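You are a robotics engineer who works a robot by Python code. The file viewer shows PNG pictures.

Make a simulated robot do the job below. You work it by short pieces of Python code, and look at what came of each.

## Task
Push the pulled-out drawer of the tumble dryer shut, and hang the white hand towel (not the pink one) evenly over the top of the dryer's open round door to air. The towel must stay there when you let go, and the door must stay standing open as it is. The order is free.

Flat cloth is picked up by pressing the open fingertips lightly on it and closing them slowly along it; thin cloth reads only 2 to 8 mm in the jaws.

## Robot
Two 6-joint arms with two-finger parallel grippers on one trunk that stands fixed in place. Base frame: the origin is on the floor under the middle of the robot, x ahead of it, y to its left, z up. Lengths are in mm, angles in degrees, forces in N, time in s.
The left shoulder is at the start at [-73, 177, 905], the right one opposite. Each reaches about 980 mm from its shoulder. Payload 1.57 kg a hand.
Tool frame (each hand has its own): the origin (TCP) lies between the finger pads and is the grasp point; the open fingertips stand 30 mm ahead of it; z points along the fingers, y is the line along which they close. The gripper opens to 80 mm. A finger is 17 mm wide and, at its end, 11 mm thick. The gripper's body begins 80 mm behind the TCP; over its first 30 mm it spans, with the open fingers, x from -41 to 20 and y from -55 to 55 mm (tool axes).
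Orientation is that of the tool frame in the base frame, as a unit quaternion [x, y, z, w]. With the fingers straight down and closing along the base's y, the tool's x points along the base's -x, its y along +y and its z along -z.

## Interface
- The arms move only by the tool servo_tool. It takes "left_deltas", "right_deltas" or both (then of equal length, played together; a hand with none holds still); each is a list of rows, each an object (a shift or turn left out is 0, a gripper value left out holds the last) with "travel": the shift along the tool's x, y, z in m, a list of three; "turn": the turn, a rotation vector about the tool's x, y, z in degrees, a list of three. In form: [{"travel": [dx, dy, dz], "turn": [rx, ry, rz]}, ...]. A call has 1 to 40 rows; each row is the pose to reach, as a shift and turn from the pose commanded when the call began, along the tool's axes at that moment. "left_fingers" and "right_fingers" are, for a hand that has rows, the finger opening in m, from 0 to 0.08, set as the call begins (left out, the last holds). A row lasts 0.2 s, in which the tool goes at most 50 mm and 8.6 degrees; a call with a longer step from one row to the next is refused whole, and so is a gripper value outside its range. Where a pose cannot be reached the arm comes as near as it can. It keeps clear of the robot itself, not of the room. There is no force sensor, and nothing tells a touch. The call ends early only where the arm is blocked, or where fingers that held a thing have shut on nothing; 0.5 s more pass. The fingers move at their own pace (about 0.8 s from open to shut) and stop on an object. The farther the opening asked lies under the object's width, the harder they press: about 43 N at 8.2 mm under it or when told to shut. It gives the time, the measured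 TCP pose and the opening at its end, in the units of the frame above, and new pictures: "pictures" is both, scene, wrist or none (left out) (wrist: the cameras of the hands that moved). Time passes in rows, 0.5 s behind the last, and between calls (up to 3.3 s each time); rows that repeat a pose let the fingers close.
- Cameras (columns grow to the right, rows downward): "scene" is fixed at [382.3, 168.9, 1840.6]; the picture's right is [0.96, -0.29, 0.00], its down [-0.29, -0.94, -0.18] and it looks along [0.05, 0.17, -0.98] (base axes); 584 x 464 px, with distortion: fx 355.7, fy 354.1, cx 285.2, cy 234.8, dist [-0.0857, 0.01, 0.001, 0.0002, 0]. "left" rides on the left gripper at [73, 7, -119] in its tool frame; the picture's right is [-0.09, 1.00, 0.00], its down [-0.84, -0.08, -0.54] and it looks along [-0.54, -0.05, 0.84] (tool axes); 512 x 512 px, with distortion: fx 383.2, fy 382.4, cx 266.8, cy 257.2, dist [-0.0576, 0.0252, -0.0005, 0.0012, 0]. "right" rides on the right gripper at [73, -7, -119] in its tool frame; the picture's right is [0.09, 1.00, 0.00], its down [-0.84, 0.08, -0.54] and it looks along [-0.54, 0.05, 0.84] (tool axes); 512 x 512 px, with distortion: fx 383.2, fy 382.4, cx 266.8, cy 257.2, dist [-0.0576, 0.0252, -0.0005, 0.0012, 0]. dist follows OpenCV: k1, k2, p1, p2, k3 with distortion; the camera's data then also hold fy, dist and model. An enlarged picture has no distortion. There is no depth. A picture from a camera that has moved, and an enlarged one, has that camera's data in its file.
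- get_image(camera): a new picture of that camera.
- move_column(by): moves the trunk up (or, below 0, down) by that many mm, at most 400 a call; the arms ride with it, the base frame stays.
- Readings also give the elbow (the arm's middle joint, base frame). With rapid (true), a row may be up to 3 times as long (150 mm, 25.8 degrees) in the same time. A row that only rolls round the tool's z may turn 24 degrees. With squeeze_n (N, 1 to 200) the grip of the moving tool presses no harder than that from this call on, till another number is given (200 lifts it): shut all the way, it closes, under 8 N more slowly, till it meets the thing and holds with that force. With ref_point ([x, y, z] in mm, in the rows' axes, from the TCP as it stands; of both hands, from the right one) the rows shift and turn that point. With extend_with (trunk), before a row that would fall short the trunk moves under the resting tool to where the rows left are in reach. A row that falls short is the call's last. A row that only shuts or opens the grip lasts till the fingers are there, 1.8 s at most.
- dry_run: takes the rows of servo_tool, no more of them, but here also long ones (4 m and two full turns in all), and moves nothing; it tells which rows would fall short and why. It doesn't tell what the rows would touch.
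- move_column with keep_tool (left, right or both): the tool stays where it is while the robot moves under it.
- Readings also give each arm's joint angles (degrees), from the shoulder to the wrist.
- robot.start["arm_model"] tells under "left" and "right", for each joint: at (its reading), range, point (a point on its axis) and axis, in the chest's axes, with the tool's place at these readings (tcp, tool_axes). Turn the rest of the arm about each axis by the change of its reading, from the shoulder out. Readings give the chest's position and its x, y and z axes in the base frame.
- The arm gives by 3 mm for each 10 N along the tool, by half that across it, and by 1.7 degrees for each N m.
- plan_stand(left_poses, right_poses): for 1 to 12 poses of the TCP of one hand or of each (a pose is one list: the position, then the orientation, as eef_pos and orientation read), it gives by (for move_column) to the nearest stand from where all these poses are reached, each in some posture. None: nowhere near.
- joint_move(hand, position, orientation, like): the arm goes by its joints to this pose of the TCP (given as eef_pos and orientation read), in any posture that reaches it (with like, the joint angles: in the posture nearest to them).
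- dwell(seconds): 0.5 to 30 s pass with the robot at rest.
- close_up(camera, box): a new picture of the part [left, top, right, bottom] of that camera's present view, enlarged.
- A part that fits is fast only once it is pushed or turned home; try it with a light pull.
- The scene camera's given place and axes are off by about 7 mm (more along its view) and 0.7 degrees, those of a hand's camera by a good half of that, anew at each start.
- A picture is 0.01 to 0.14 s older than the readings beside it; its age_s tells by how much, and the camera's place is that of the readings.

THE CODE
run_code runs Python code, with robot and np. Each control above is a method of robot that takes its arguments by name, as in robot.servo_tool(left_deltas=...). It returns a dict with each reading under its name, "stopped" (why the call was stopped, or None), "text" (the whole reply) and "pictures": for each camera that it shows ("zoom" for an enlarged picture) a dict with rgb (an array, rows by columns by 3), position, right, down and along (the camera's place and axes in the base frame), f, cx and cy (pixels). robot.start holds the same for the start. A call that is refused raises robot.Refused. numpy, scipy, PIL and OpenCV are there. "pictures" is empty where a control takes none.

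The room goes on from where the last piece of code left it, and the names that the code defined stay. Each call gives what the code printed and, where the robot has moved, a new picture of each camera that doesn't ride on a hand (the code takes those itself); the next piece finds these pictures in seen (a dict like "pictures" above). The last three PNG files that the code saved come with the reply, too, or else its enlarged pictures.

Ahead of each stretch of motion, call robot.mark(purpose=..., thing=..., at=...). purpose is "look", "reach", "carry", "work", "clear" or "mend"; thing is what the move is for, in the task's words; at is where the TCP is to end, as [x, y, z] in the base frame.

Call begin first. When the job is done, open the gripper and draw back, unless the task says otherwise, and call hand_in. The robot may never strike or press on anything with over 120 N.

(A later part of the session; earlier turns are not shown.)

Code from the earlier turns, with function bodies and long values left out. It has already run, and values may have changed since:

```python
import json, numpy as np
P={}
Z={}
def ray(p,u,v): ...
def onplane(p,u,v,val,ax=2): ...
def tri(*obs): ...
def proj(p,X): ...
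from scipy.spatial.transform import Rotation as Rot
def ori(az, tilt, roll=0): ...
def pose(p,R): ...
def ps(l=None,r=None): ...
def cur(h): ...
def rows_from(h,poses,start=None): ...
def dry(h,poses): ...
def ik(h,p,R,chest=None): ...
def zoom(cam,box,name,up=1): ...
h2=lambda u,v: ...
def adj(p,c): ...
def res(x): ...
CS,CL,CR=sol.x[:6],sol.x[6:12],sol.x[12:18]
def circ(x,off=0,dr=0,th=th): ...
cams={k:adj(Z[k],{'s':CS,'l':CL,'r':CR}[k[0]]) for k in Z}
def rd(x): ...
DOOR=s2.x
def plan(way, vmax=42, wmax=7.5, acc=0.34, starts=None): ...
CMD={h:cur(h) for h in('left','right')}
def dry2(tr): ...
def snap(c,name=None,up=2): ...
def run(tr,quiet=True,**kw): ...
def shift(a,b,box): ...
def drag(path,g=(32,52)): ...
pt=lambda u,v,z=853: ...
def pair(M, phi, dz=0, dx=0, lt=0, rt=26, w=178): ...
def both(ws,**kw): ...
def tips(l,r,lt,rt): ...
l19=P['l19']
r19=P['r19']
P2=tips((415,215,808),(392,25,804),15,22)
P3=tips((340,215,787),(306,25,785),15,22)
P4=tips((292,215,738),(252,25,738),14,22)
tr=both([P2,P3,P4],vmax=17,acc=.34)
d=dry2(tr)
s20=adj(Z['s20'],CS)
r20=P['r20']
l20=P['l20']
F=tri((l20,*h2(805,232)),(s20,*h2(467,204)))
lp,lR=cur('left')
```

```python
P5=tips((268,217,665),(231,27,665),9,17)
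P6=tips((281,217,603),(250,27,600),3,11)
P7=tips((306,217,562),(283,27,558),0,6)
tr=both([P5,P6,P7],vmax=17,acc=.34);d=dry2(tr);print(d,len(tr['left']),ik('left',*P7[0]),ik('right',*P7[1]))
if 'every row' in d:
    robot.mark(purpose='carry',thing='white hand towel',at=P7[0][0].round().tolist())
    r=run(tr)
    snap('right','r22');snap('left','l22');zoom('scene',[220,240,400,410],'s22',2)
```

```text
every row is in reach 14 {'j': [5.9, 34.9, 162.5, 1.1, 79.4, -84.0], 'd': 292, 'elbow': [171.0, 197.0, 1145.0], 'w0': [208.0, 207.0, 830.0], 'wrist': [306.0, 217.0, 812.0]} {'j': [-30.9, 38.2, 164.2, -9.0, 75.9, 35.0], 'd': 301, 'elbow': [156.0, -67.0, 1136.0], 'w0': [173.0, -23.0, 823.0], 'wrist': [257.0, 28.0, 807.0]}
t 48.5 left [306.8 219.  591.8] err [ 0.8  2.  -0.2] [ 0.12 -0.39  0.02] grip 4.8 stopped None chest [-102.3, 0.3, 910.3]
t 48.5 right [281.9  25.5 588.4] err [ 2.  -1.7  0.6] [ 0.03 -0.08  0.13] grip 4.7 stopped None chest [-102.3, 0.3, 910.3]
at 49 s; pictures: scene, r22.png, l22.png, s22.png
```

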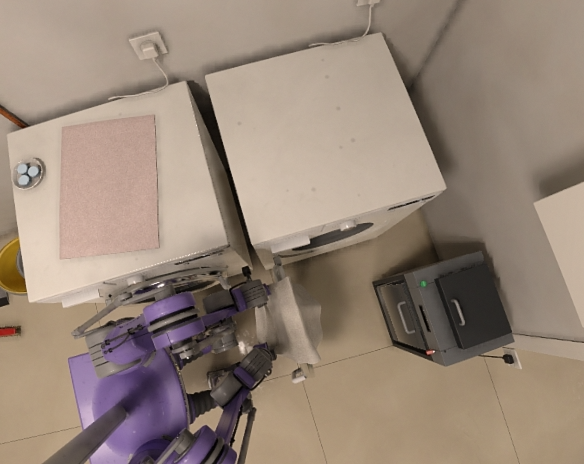

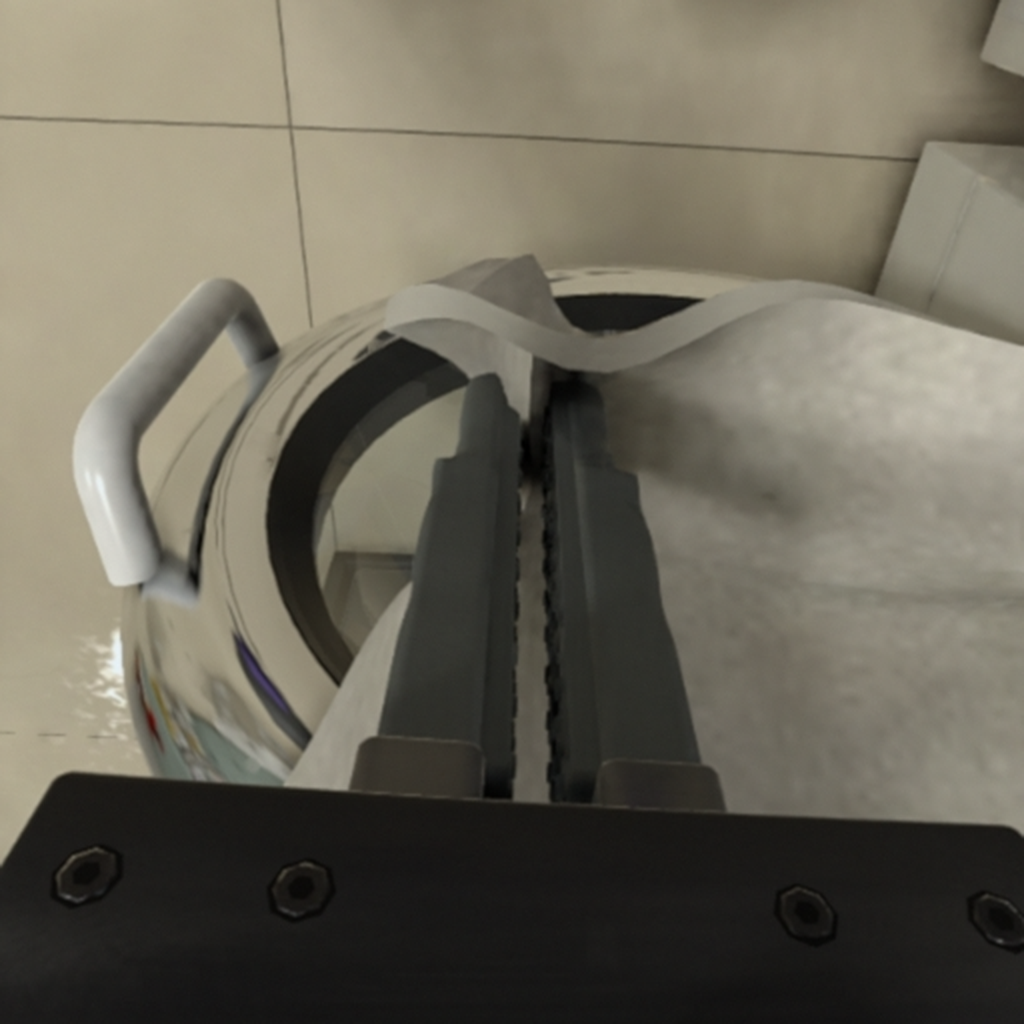

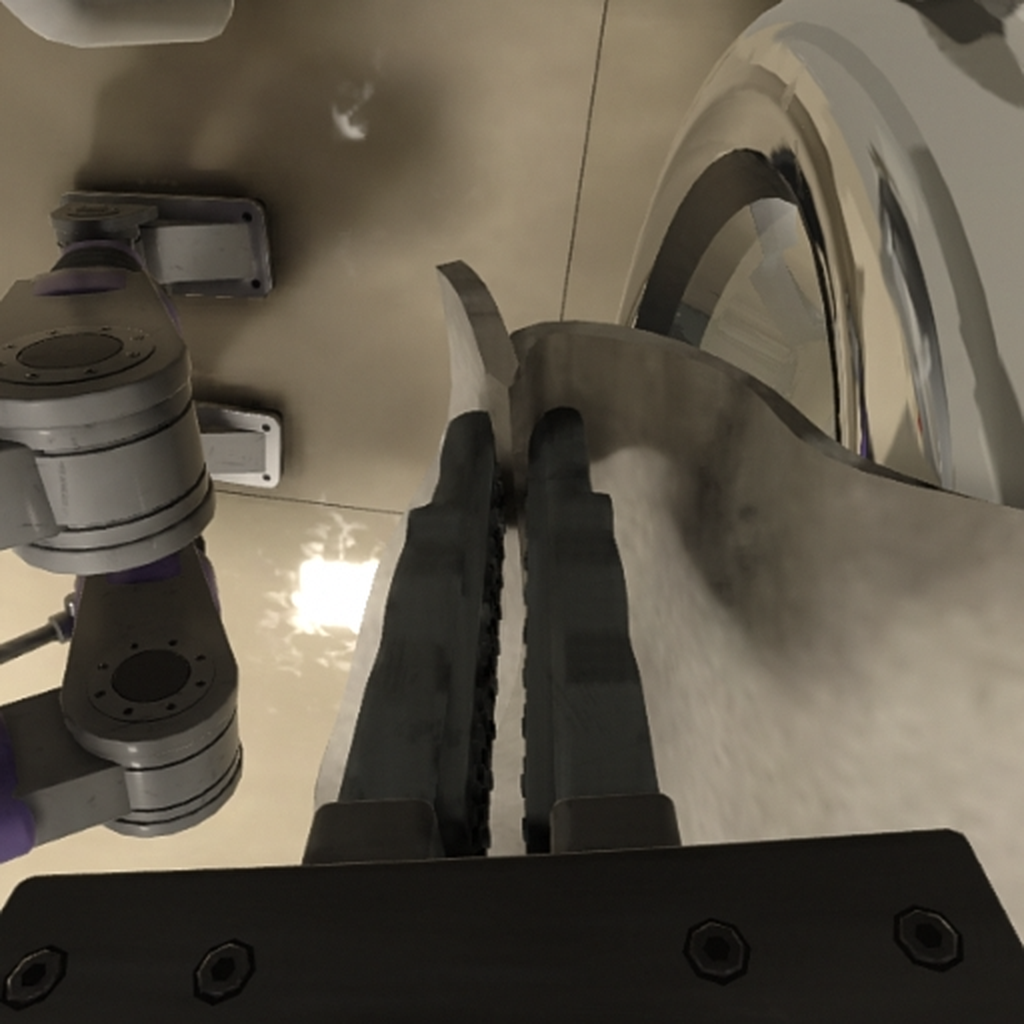

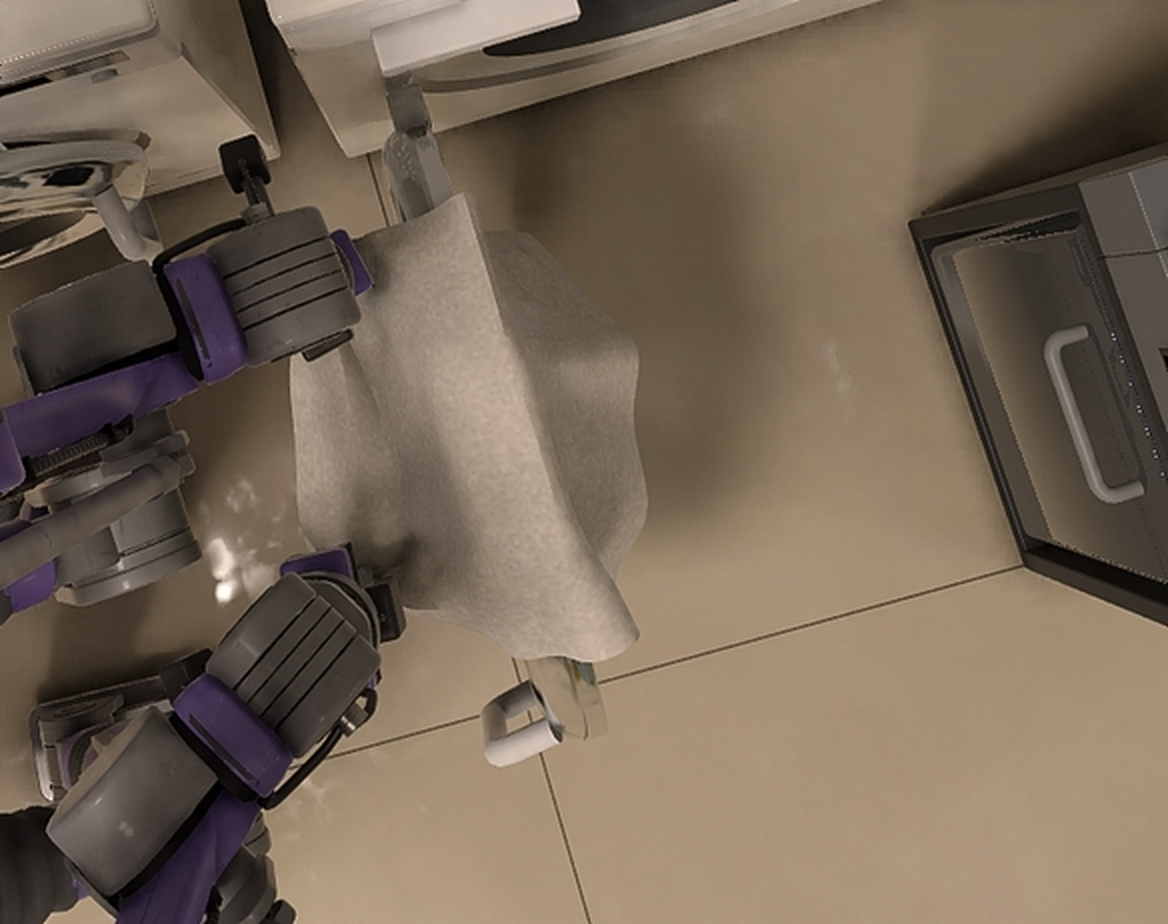

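```python
Q1=tips((280,219,600),(258,22,596),0,6)
tr=both([Q1],vmax=17,acc=.34)
tr={h:[CMD[h]]*3+q for h,q in tr.items()}
d=dry2(tr);print(d)
if 'every row' in d:
    robot.mark(purpose='clear',thing='white hand towel',at=Q1[0][0].round().tolist())
    r=run(tr,left_fingers=0.036,right_fingers=0.04)
    snap('right','r23');snap('left','l23');zoom('scene',[220,240,400,410],'s23',2)
```

```text
every row is in reach
t 51.1 left [279.6 219.6 631.2] err [-0.4  0.6  1.2] [ 0.41 -0.04  0.02] grip 35.9 stopped None chest [-102.3, 0.3, 910.3]
t 51.1 right [255.6  20.9 624.8] err [ 0.7 -1.3 -1. ] [ 0.03 -0.08  0.13] grip 39.7 stopped None chest [-102.3, 0.3, 910.3]
at 52 s; pictures: scene, r23.png, l23.png, s23.png
```

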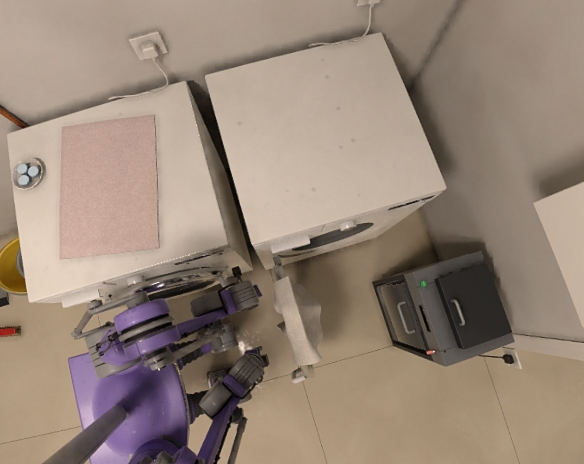

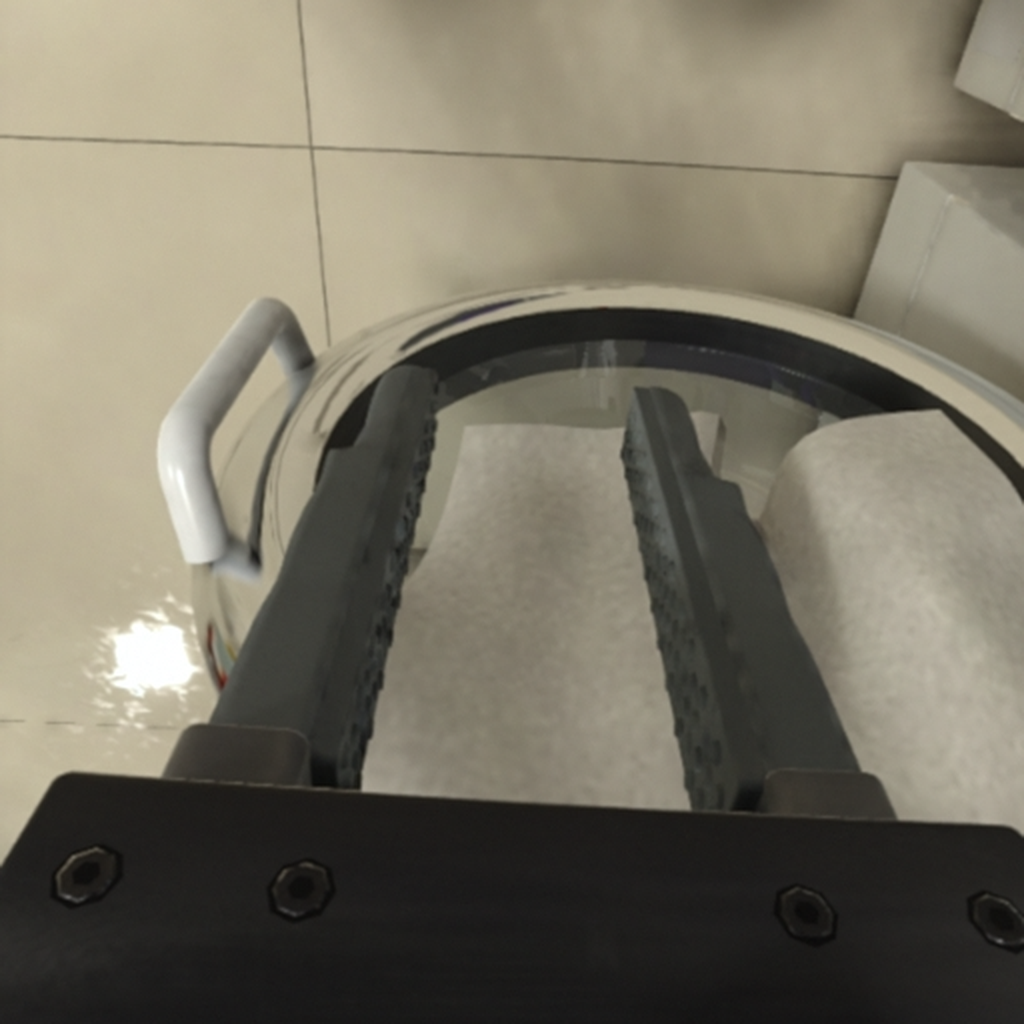

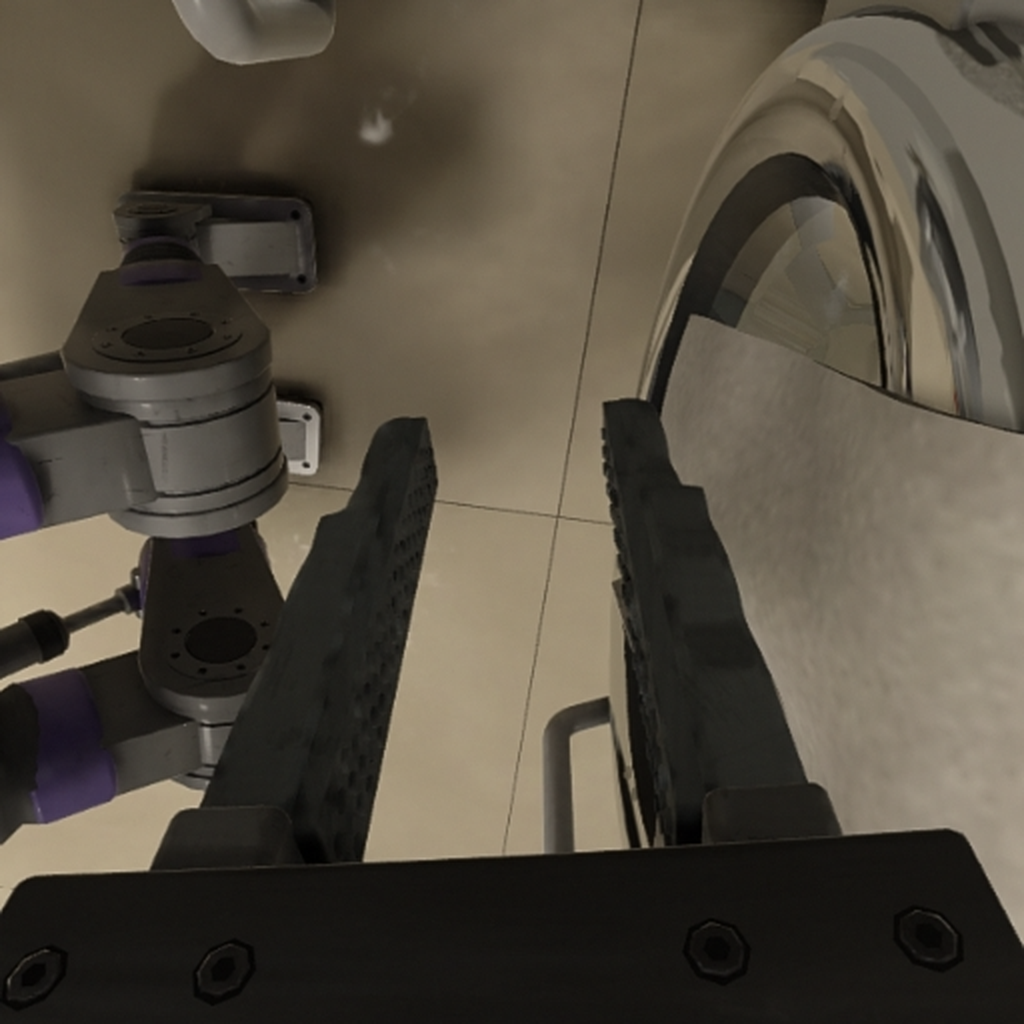

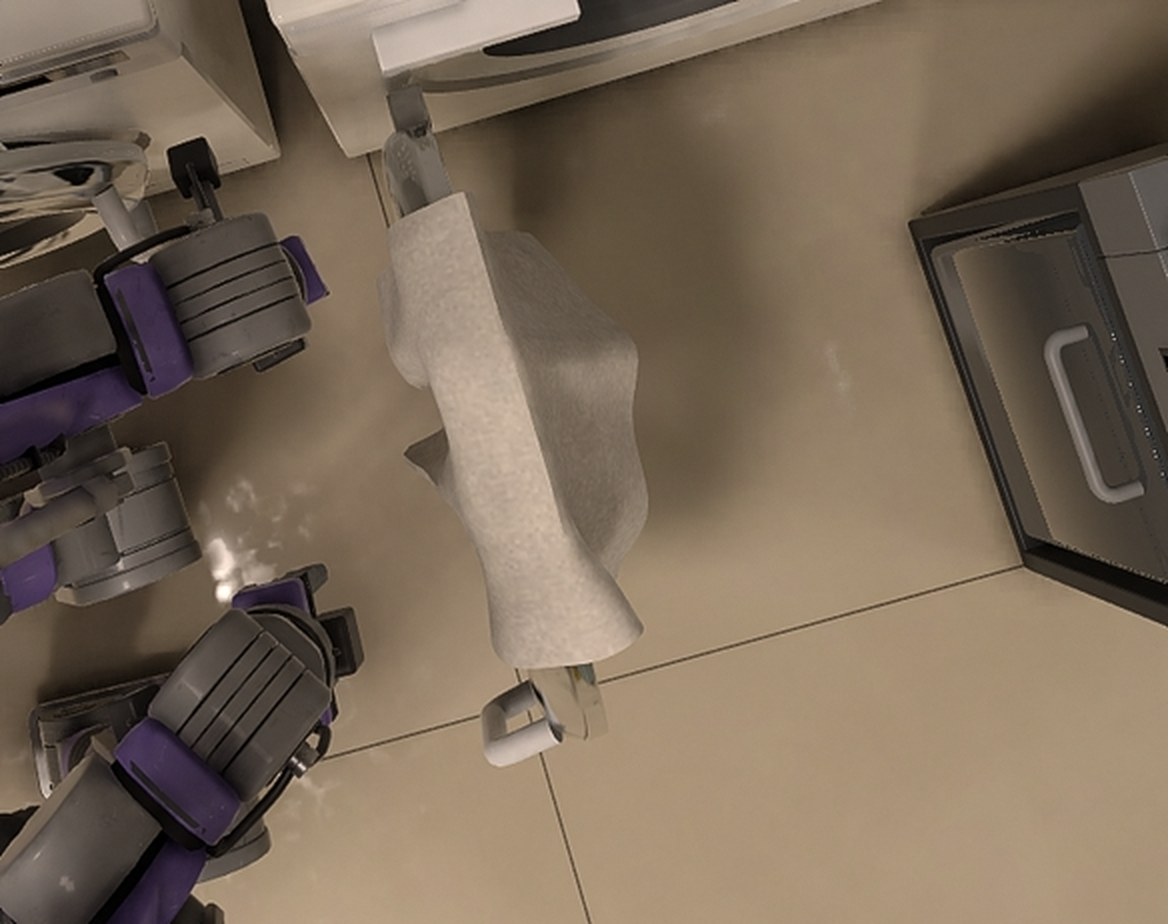

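```python
l23,r23,s23=P['l23'],P['r23'],adj(Z['s23'],CS)
print('D',tri((l23,*h2(692,315)),(r23,*h2(940,410))))
print('flute',tri((s23,*h2(405,455)),(r23,*h2(715,414))))
print('C',[onplane(r23,*h2(466,426),x,0).round().tolist() for x in (355,365,380)])
Q2=tips((290,210,760),(255,10,740),3,8)
Q3=tips((450,200,920),(270,-20,860),0,10)
tr=both([Q2,Q3],vmax=40);d=dry2(tr);print(d)
if 'every row' in d:
    robot.mark(purpose='clear',thing='white hand towel',at=Q3[0][0].round().tolist())
    r=run(tr,left_fingers=0.08,right_fingers=0.08)
    snap('right','r24');snap('left','l24');zoom('scene',[220,240,400,410],'s24',2)
```

```text
D (array([341.9, 204.3, 440.8]), [5.7, 5.7])
flute (array([325.6,  93.5, 471.8]), [1.7, 1.7])
C [[355.0, -8.0, 441.0], [365.0, -9.0, 425.0], [380.0, -11.0, 402.0]]
every row is in reach
t 54.8 left [450.6 201.7 950.6] err [0.6 1.7 0.6] [ 0.09 -0.07  0.02] grip 79.9 stopped None chest [-102.2, 0.3, 910.3]
t 54.8 right [265.6 -20.4 888.8] err [ 0.8 -0.7 -0.7] [-0.1   0.25  0.23] grip 79.7 stopped None chest [-102.2, 0.3, 910.3]
at 55 s; pictures: scene, r24.png, l24.png, s24.png
```

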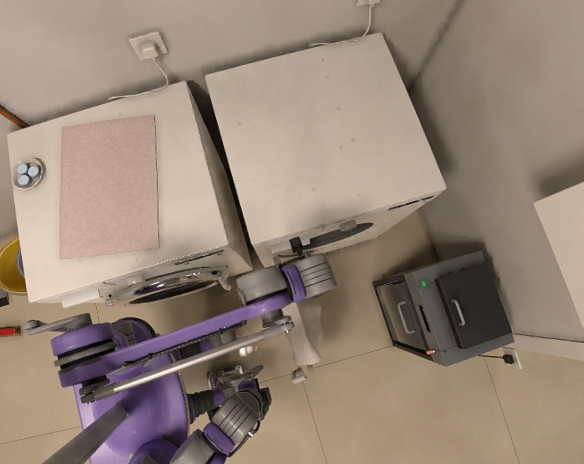

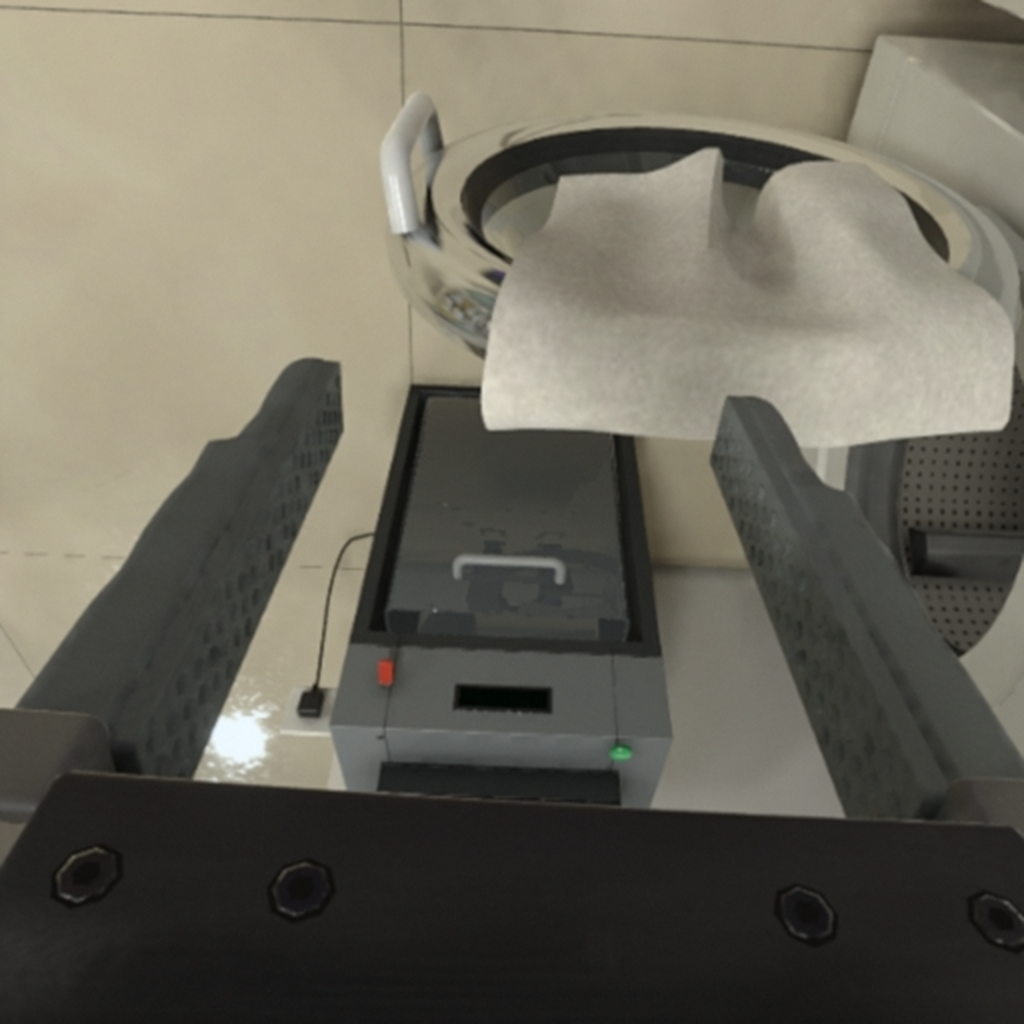

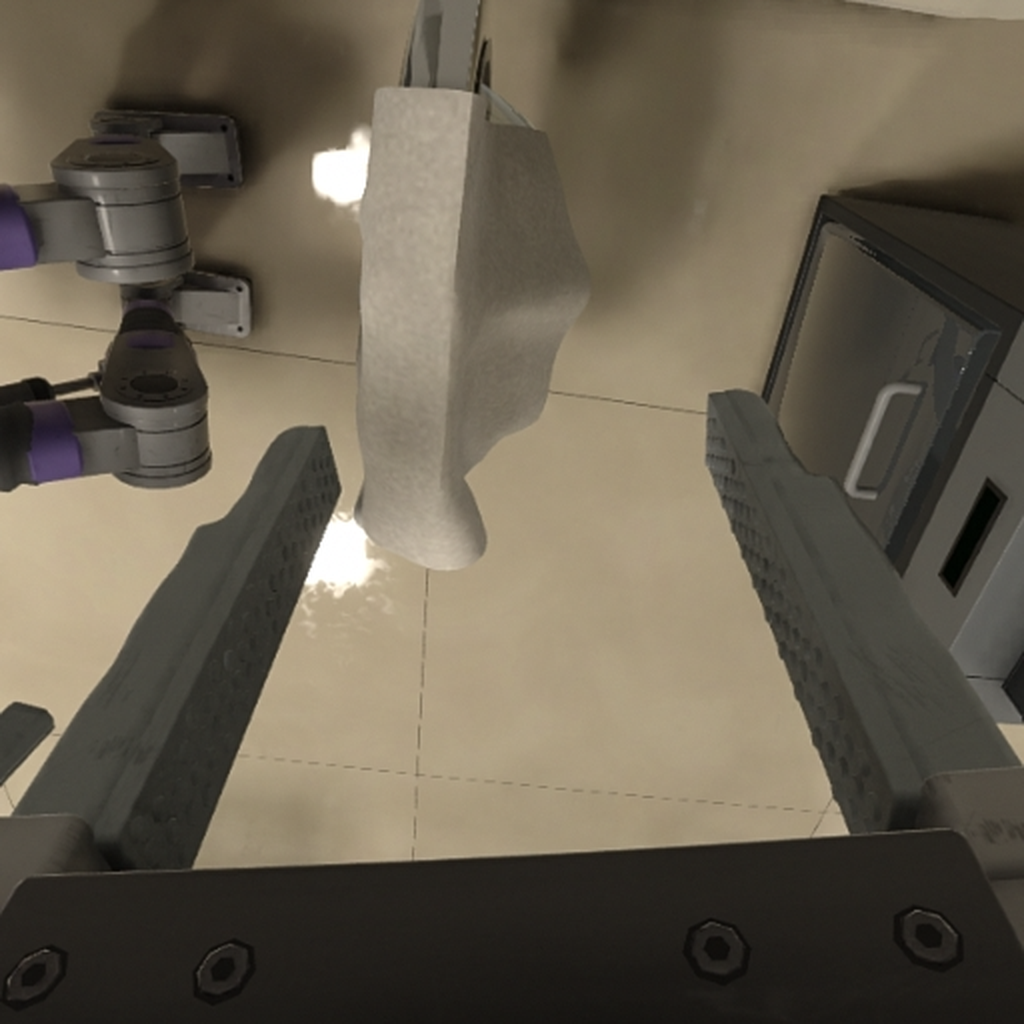

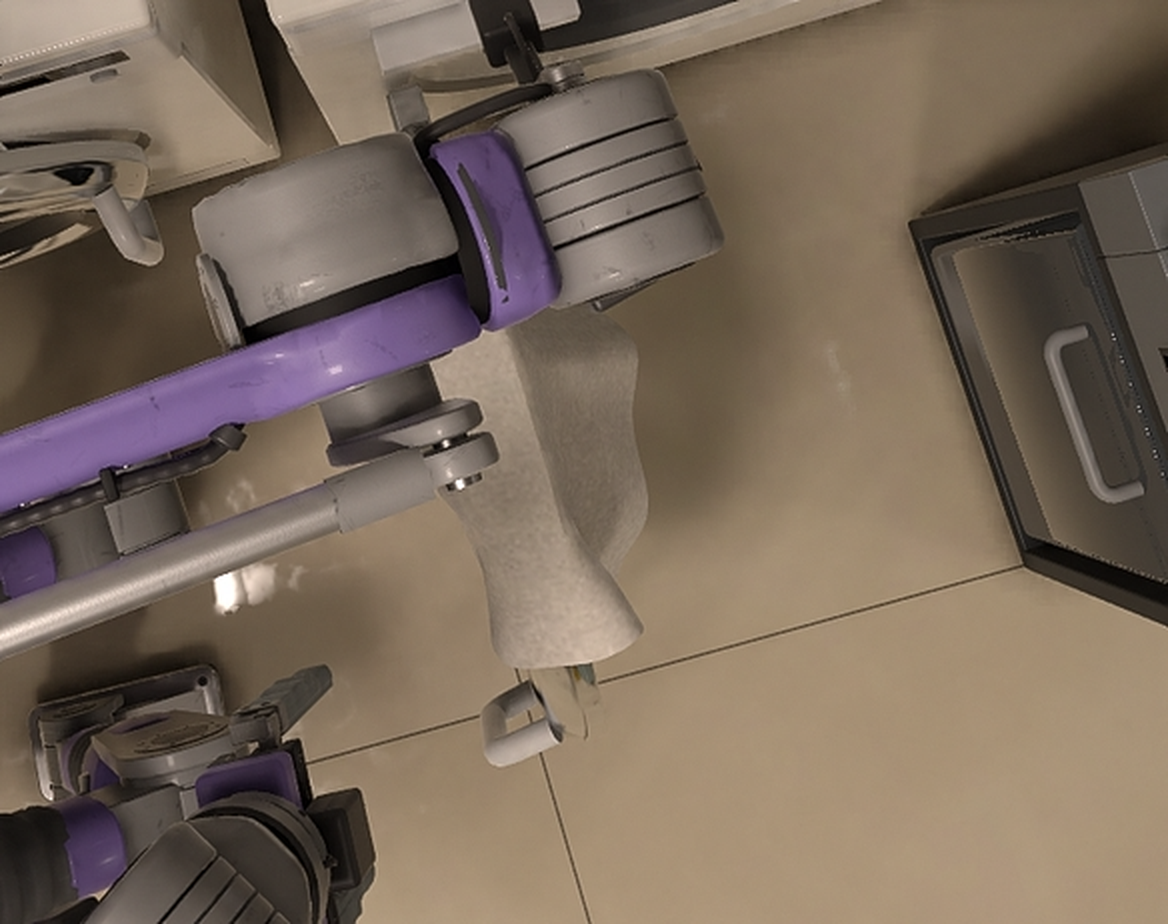

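```python
l24,r24=P['l24'],P['r24']
# left camera correction, carried in the tool frame
R0=Rot.from_quat(robot.start['left_orientation']).as_matrix();Rn=cur('left')[1]@R0.T
l24c=adj(l24,np.r_[Rn@CL[:3],Rn@CL[3:]])
for l in (l24,l24c):
    print('far A',tri((l,*h2(545,131)),(s23,*h2(529,233))),'far flute',tri((l,*h2(589,290)),(s23,*h2(637,350))),'fold',tri((l,*h2(474,92)),(s23,*h2(465,193))))
print('near D',tri((r24,*h2(865,165)),(r23,*h2(940,410))),'near C',tri((r24,*h2(560,177)),(r23,*h2(466,426))),'near flute',tri((r24,*h2(714,149)),(r23,*h2(715,414))))
print('towel shift px',shift(Z['s23'],Z['s24'],(285,225,335,340)),'door shift',shift(Z['s20'],Z['s24'],(232,345,300,392)))
zoom('scene',[250,225,350,305],'s_dr2',2);zoom('left',[130,10,400,300],'l25',2)
```

```text
far A (array([456.5, 214.8, 487.5]), [0.7, 0.7]) far flute (array([502. , 115.7, 513.1]), [0.2, 0.2]) fold (array([416.1, 244.8, 654.2]), [0.5, 0.5])
far A (array([459.1, 216. , 446.6]), [1.1, 1.1]) far flute (array([505. , 114.8, 492.2]), [0.9, 0.9]) fold (array([416.6, 247. , 622.7]), [0.0, 0.0])
near D (array([339. , 207. , 436.2]), [1.1, 1.1]) near C (array([360.1,  -7.3, 433.6]), [1.0, 1.0]) near flute (array([323.8,  92.3, 474. ]), [2.0, 2.0])
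towel shift px [0. 0.] door shift [0. 0.]
at 55 s; pictures: s_dr2.png, l25.png
```

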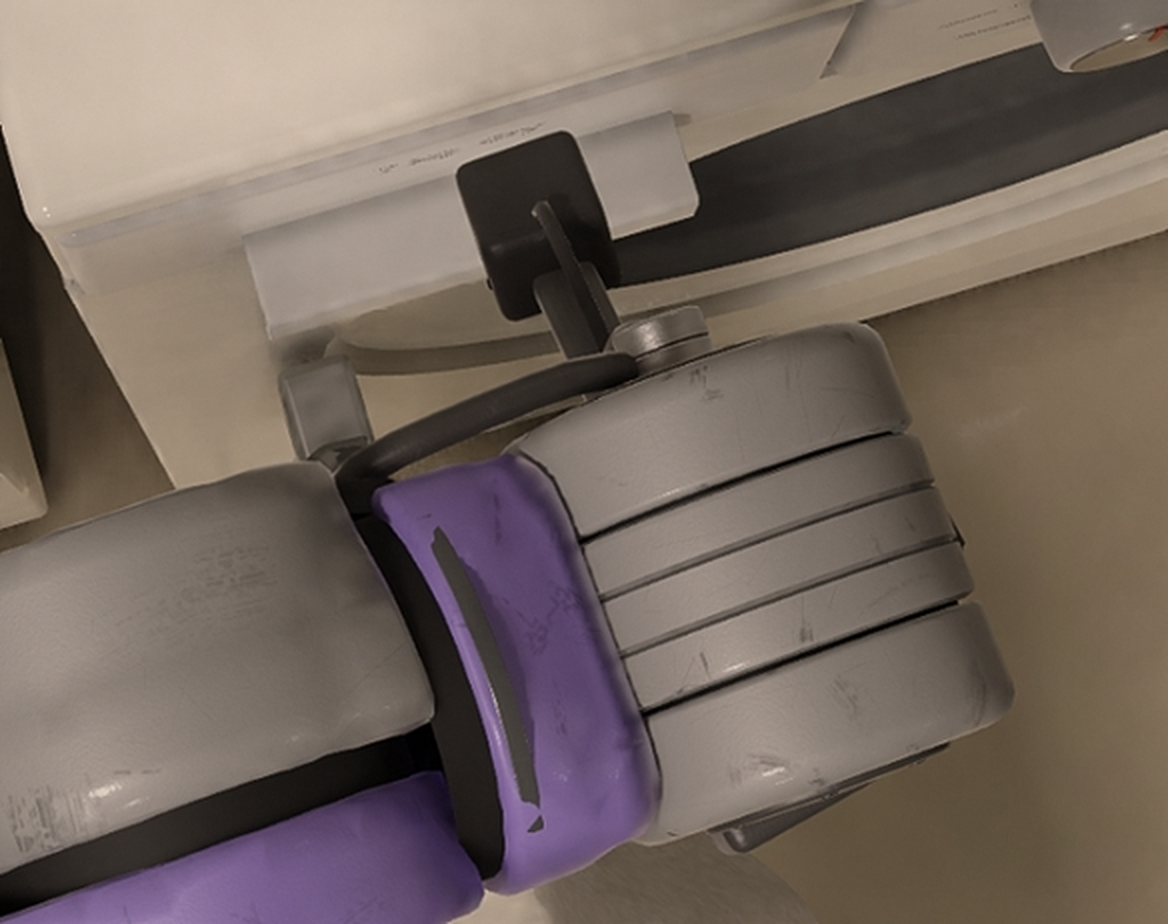

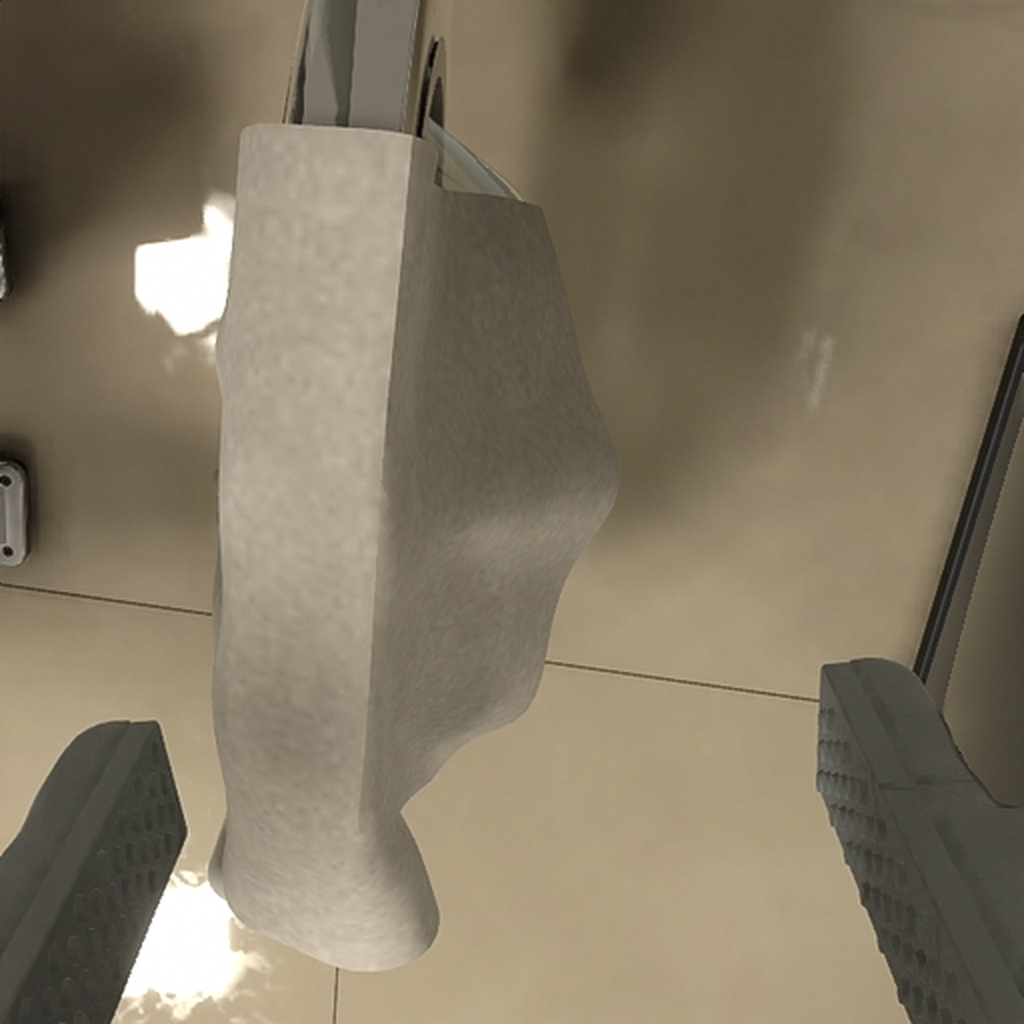

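Request:
hand_in()

```text
Handed in.
```

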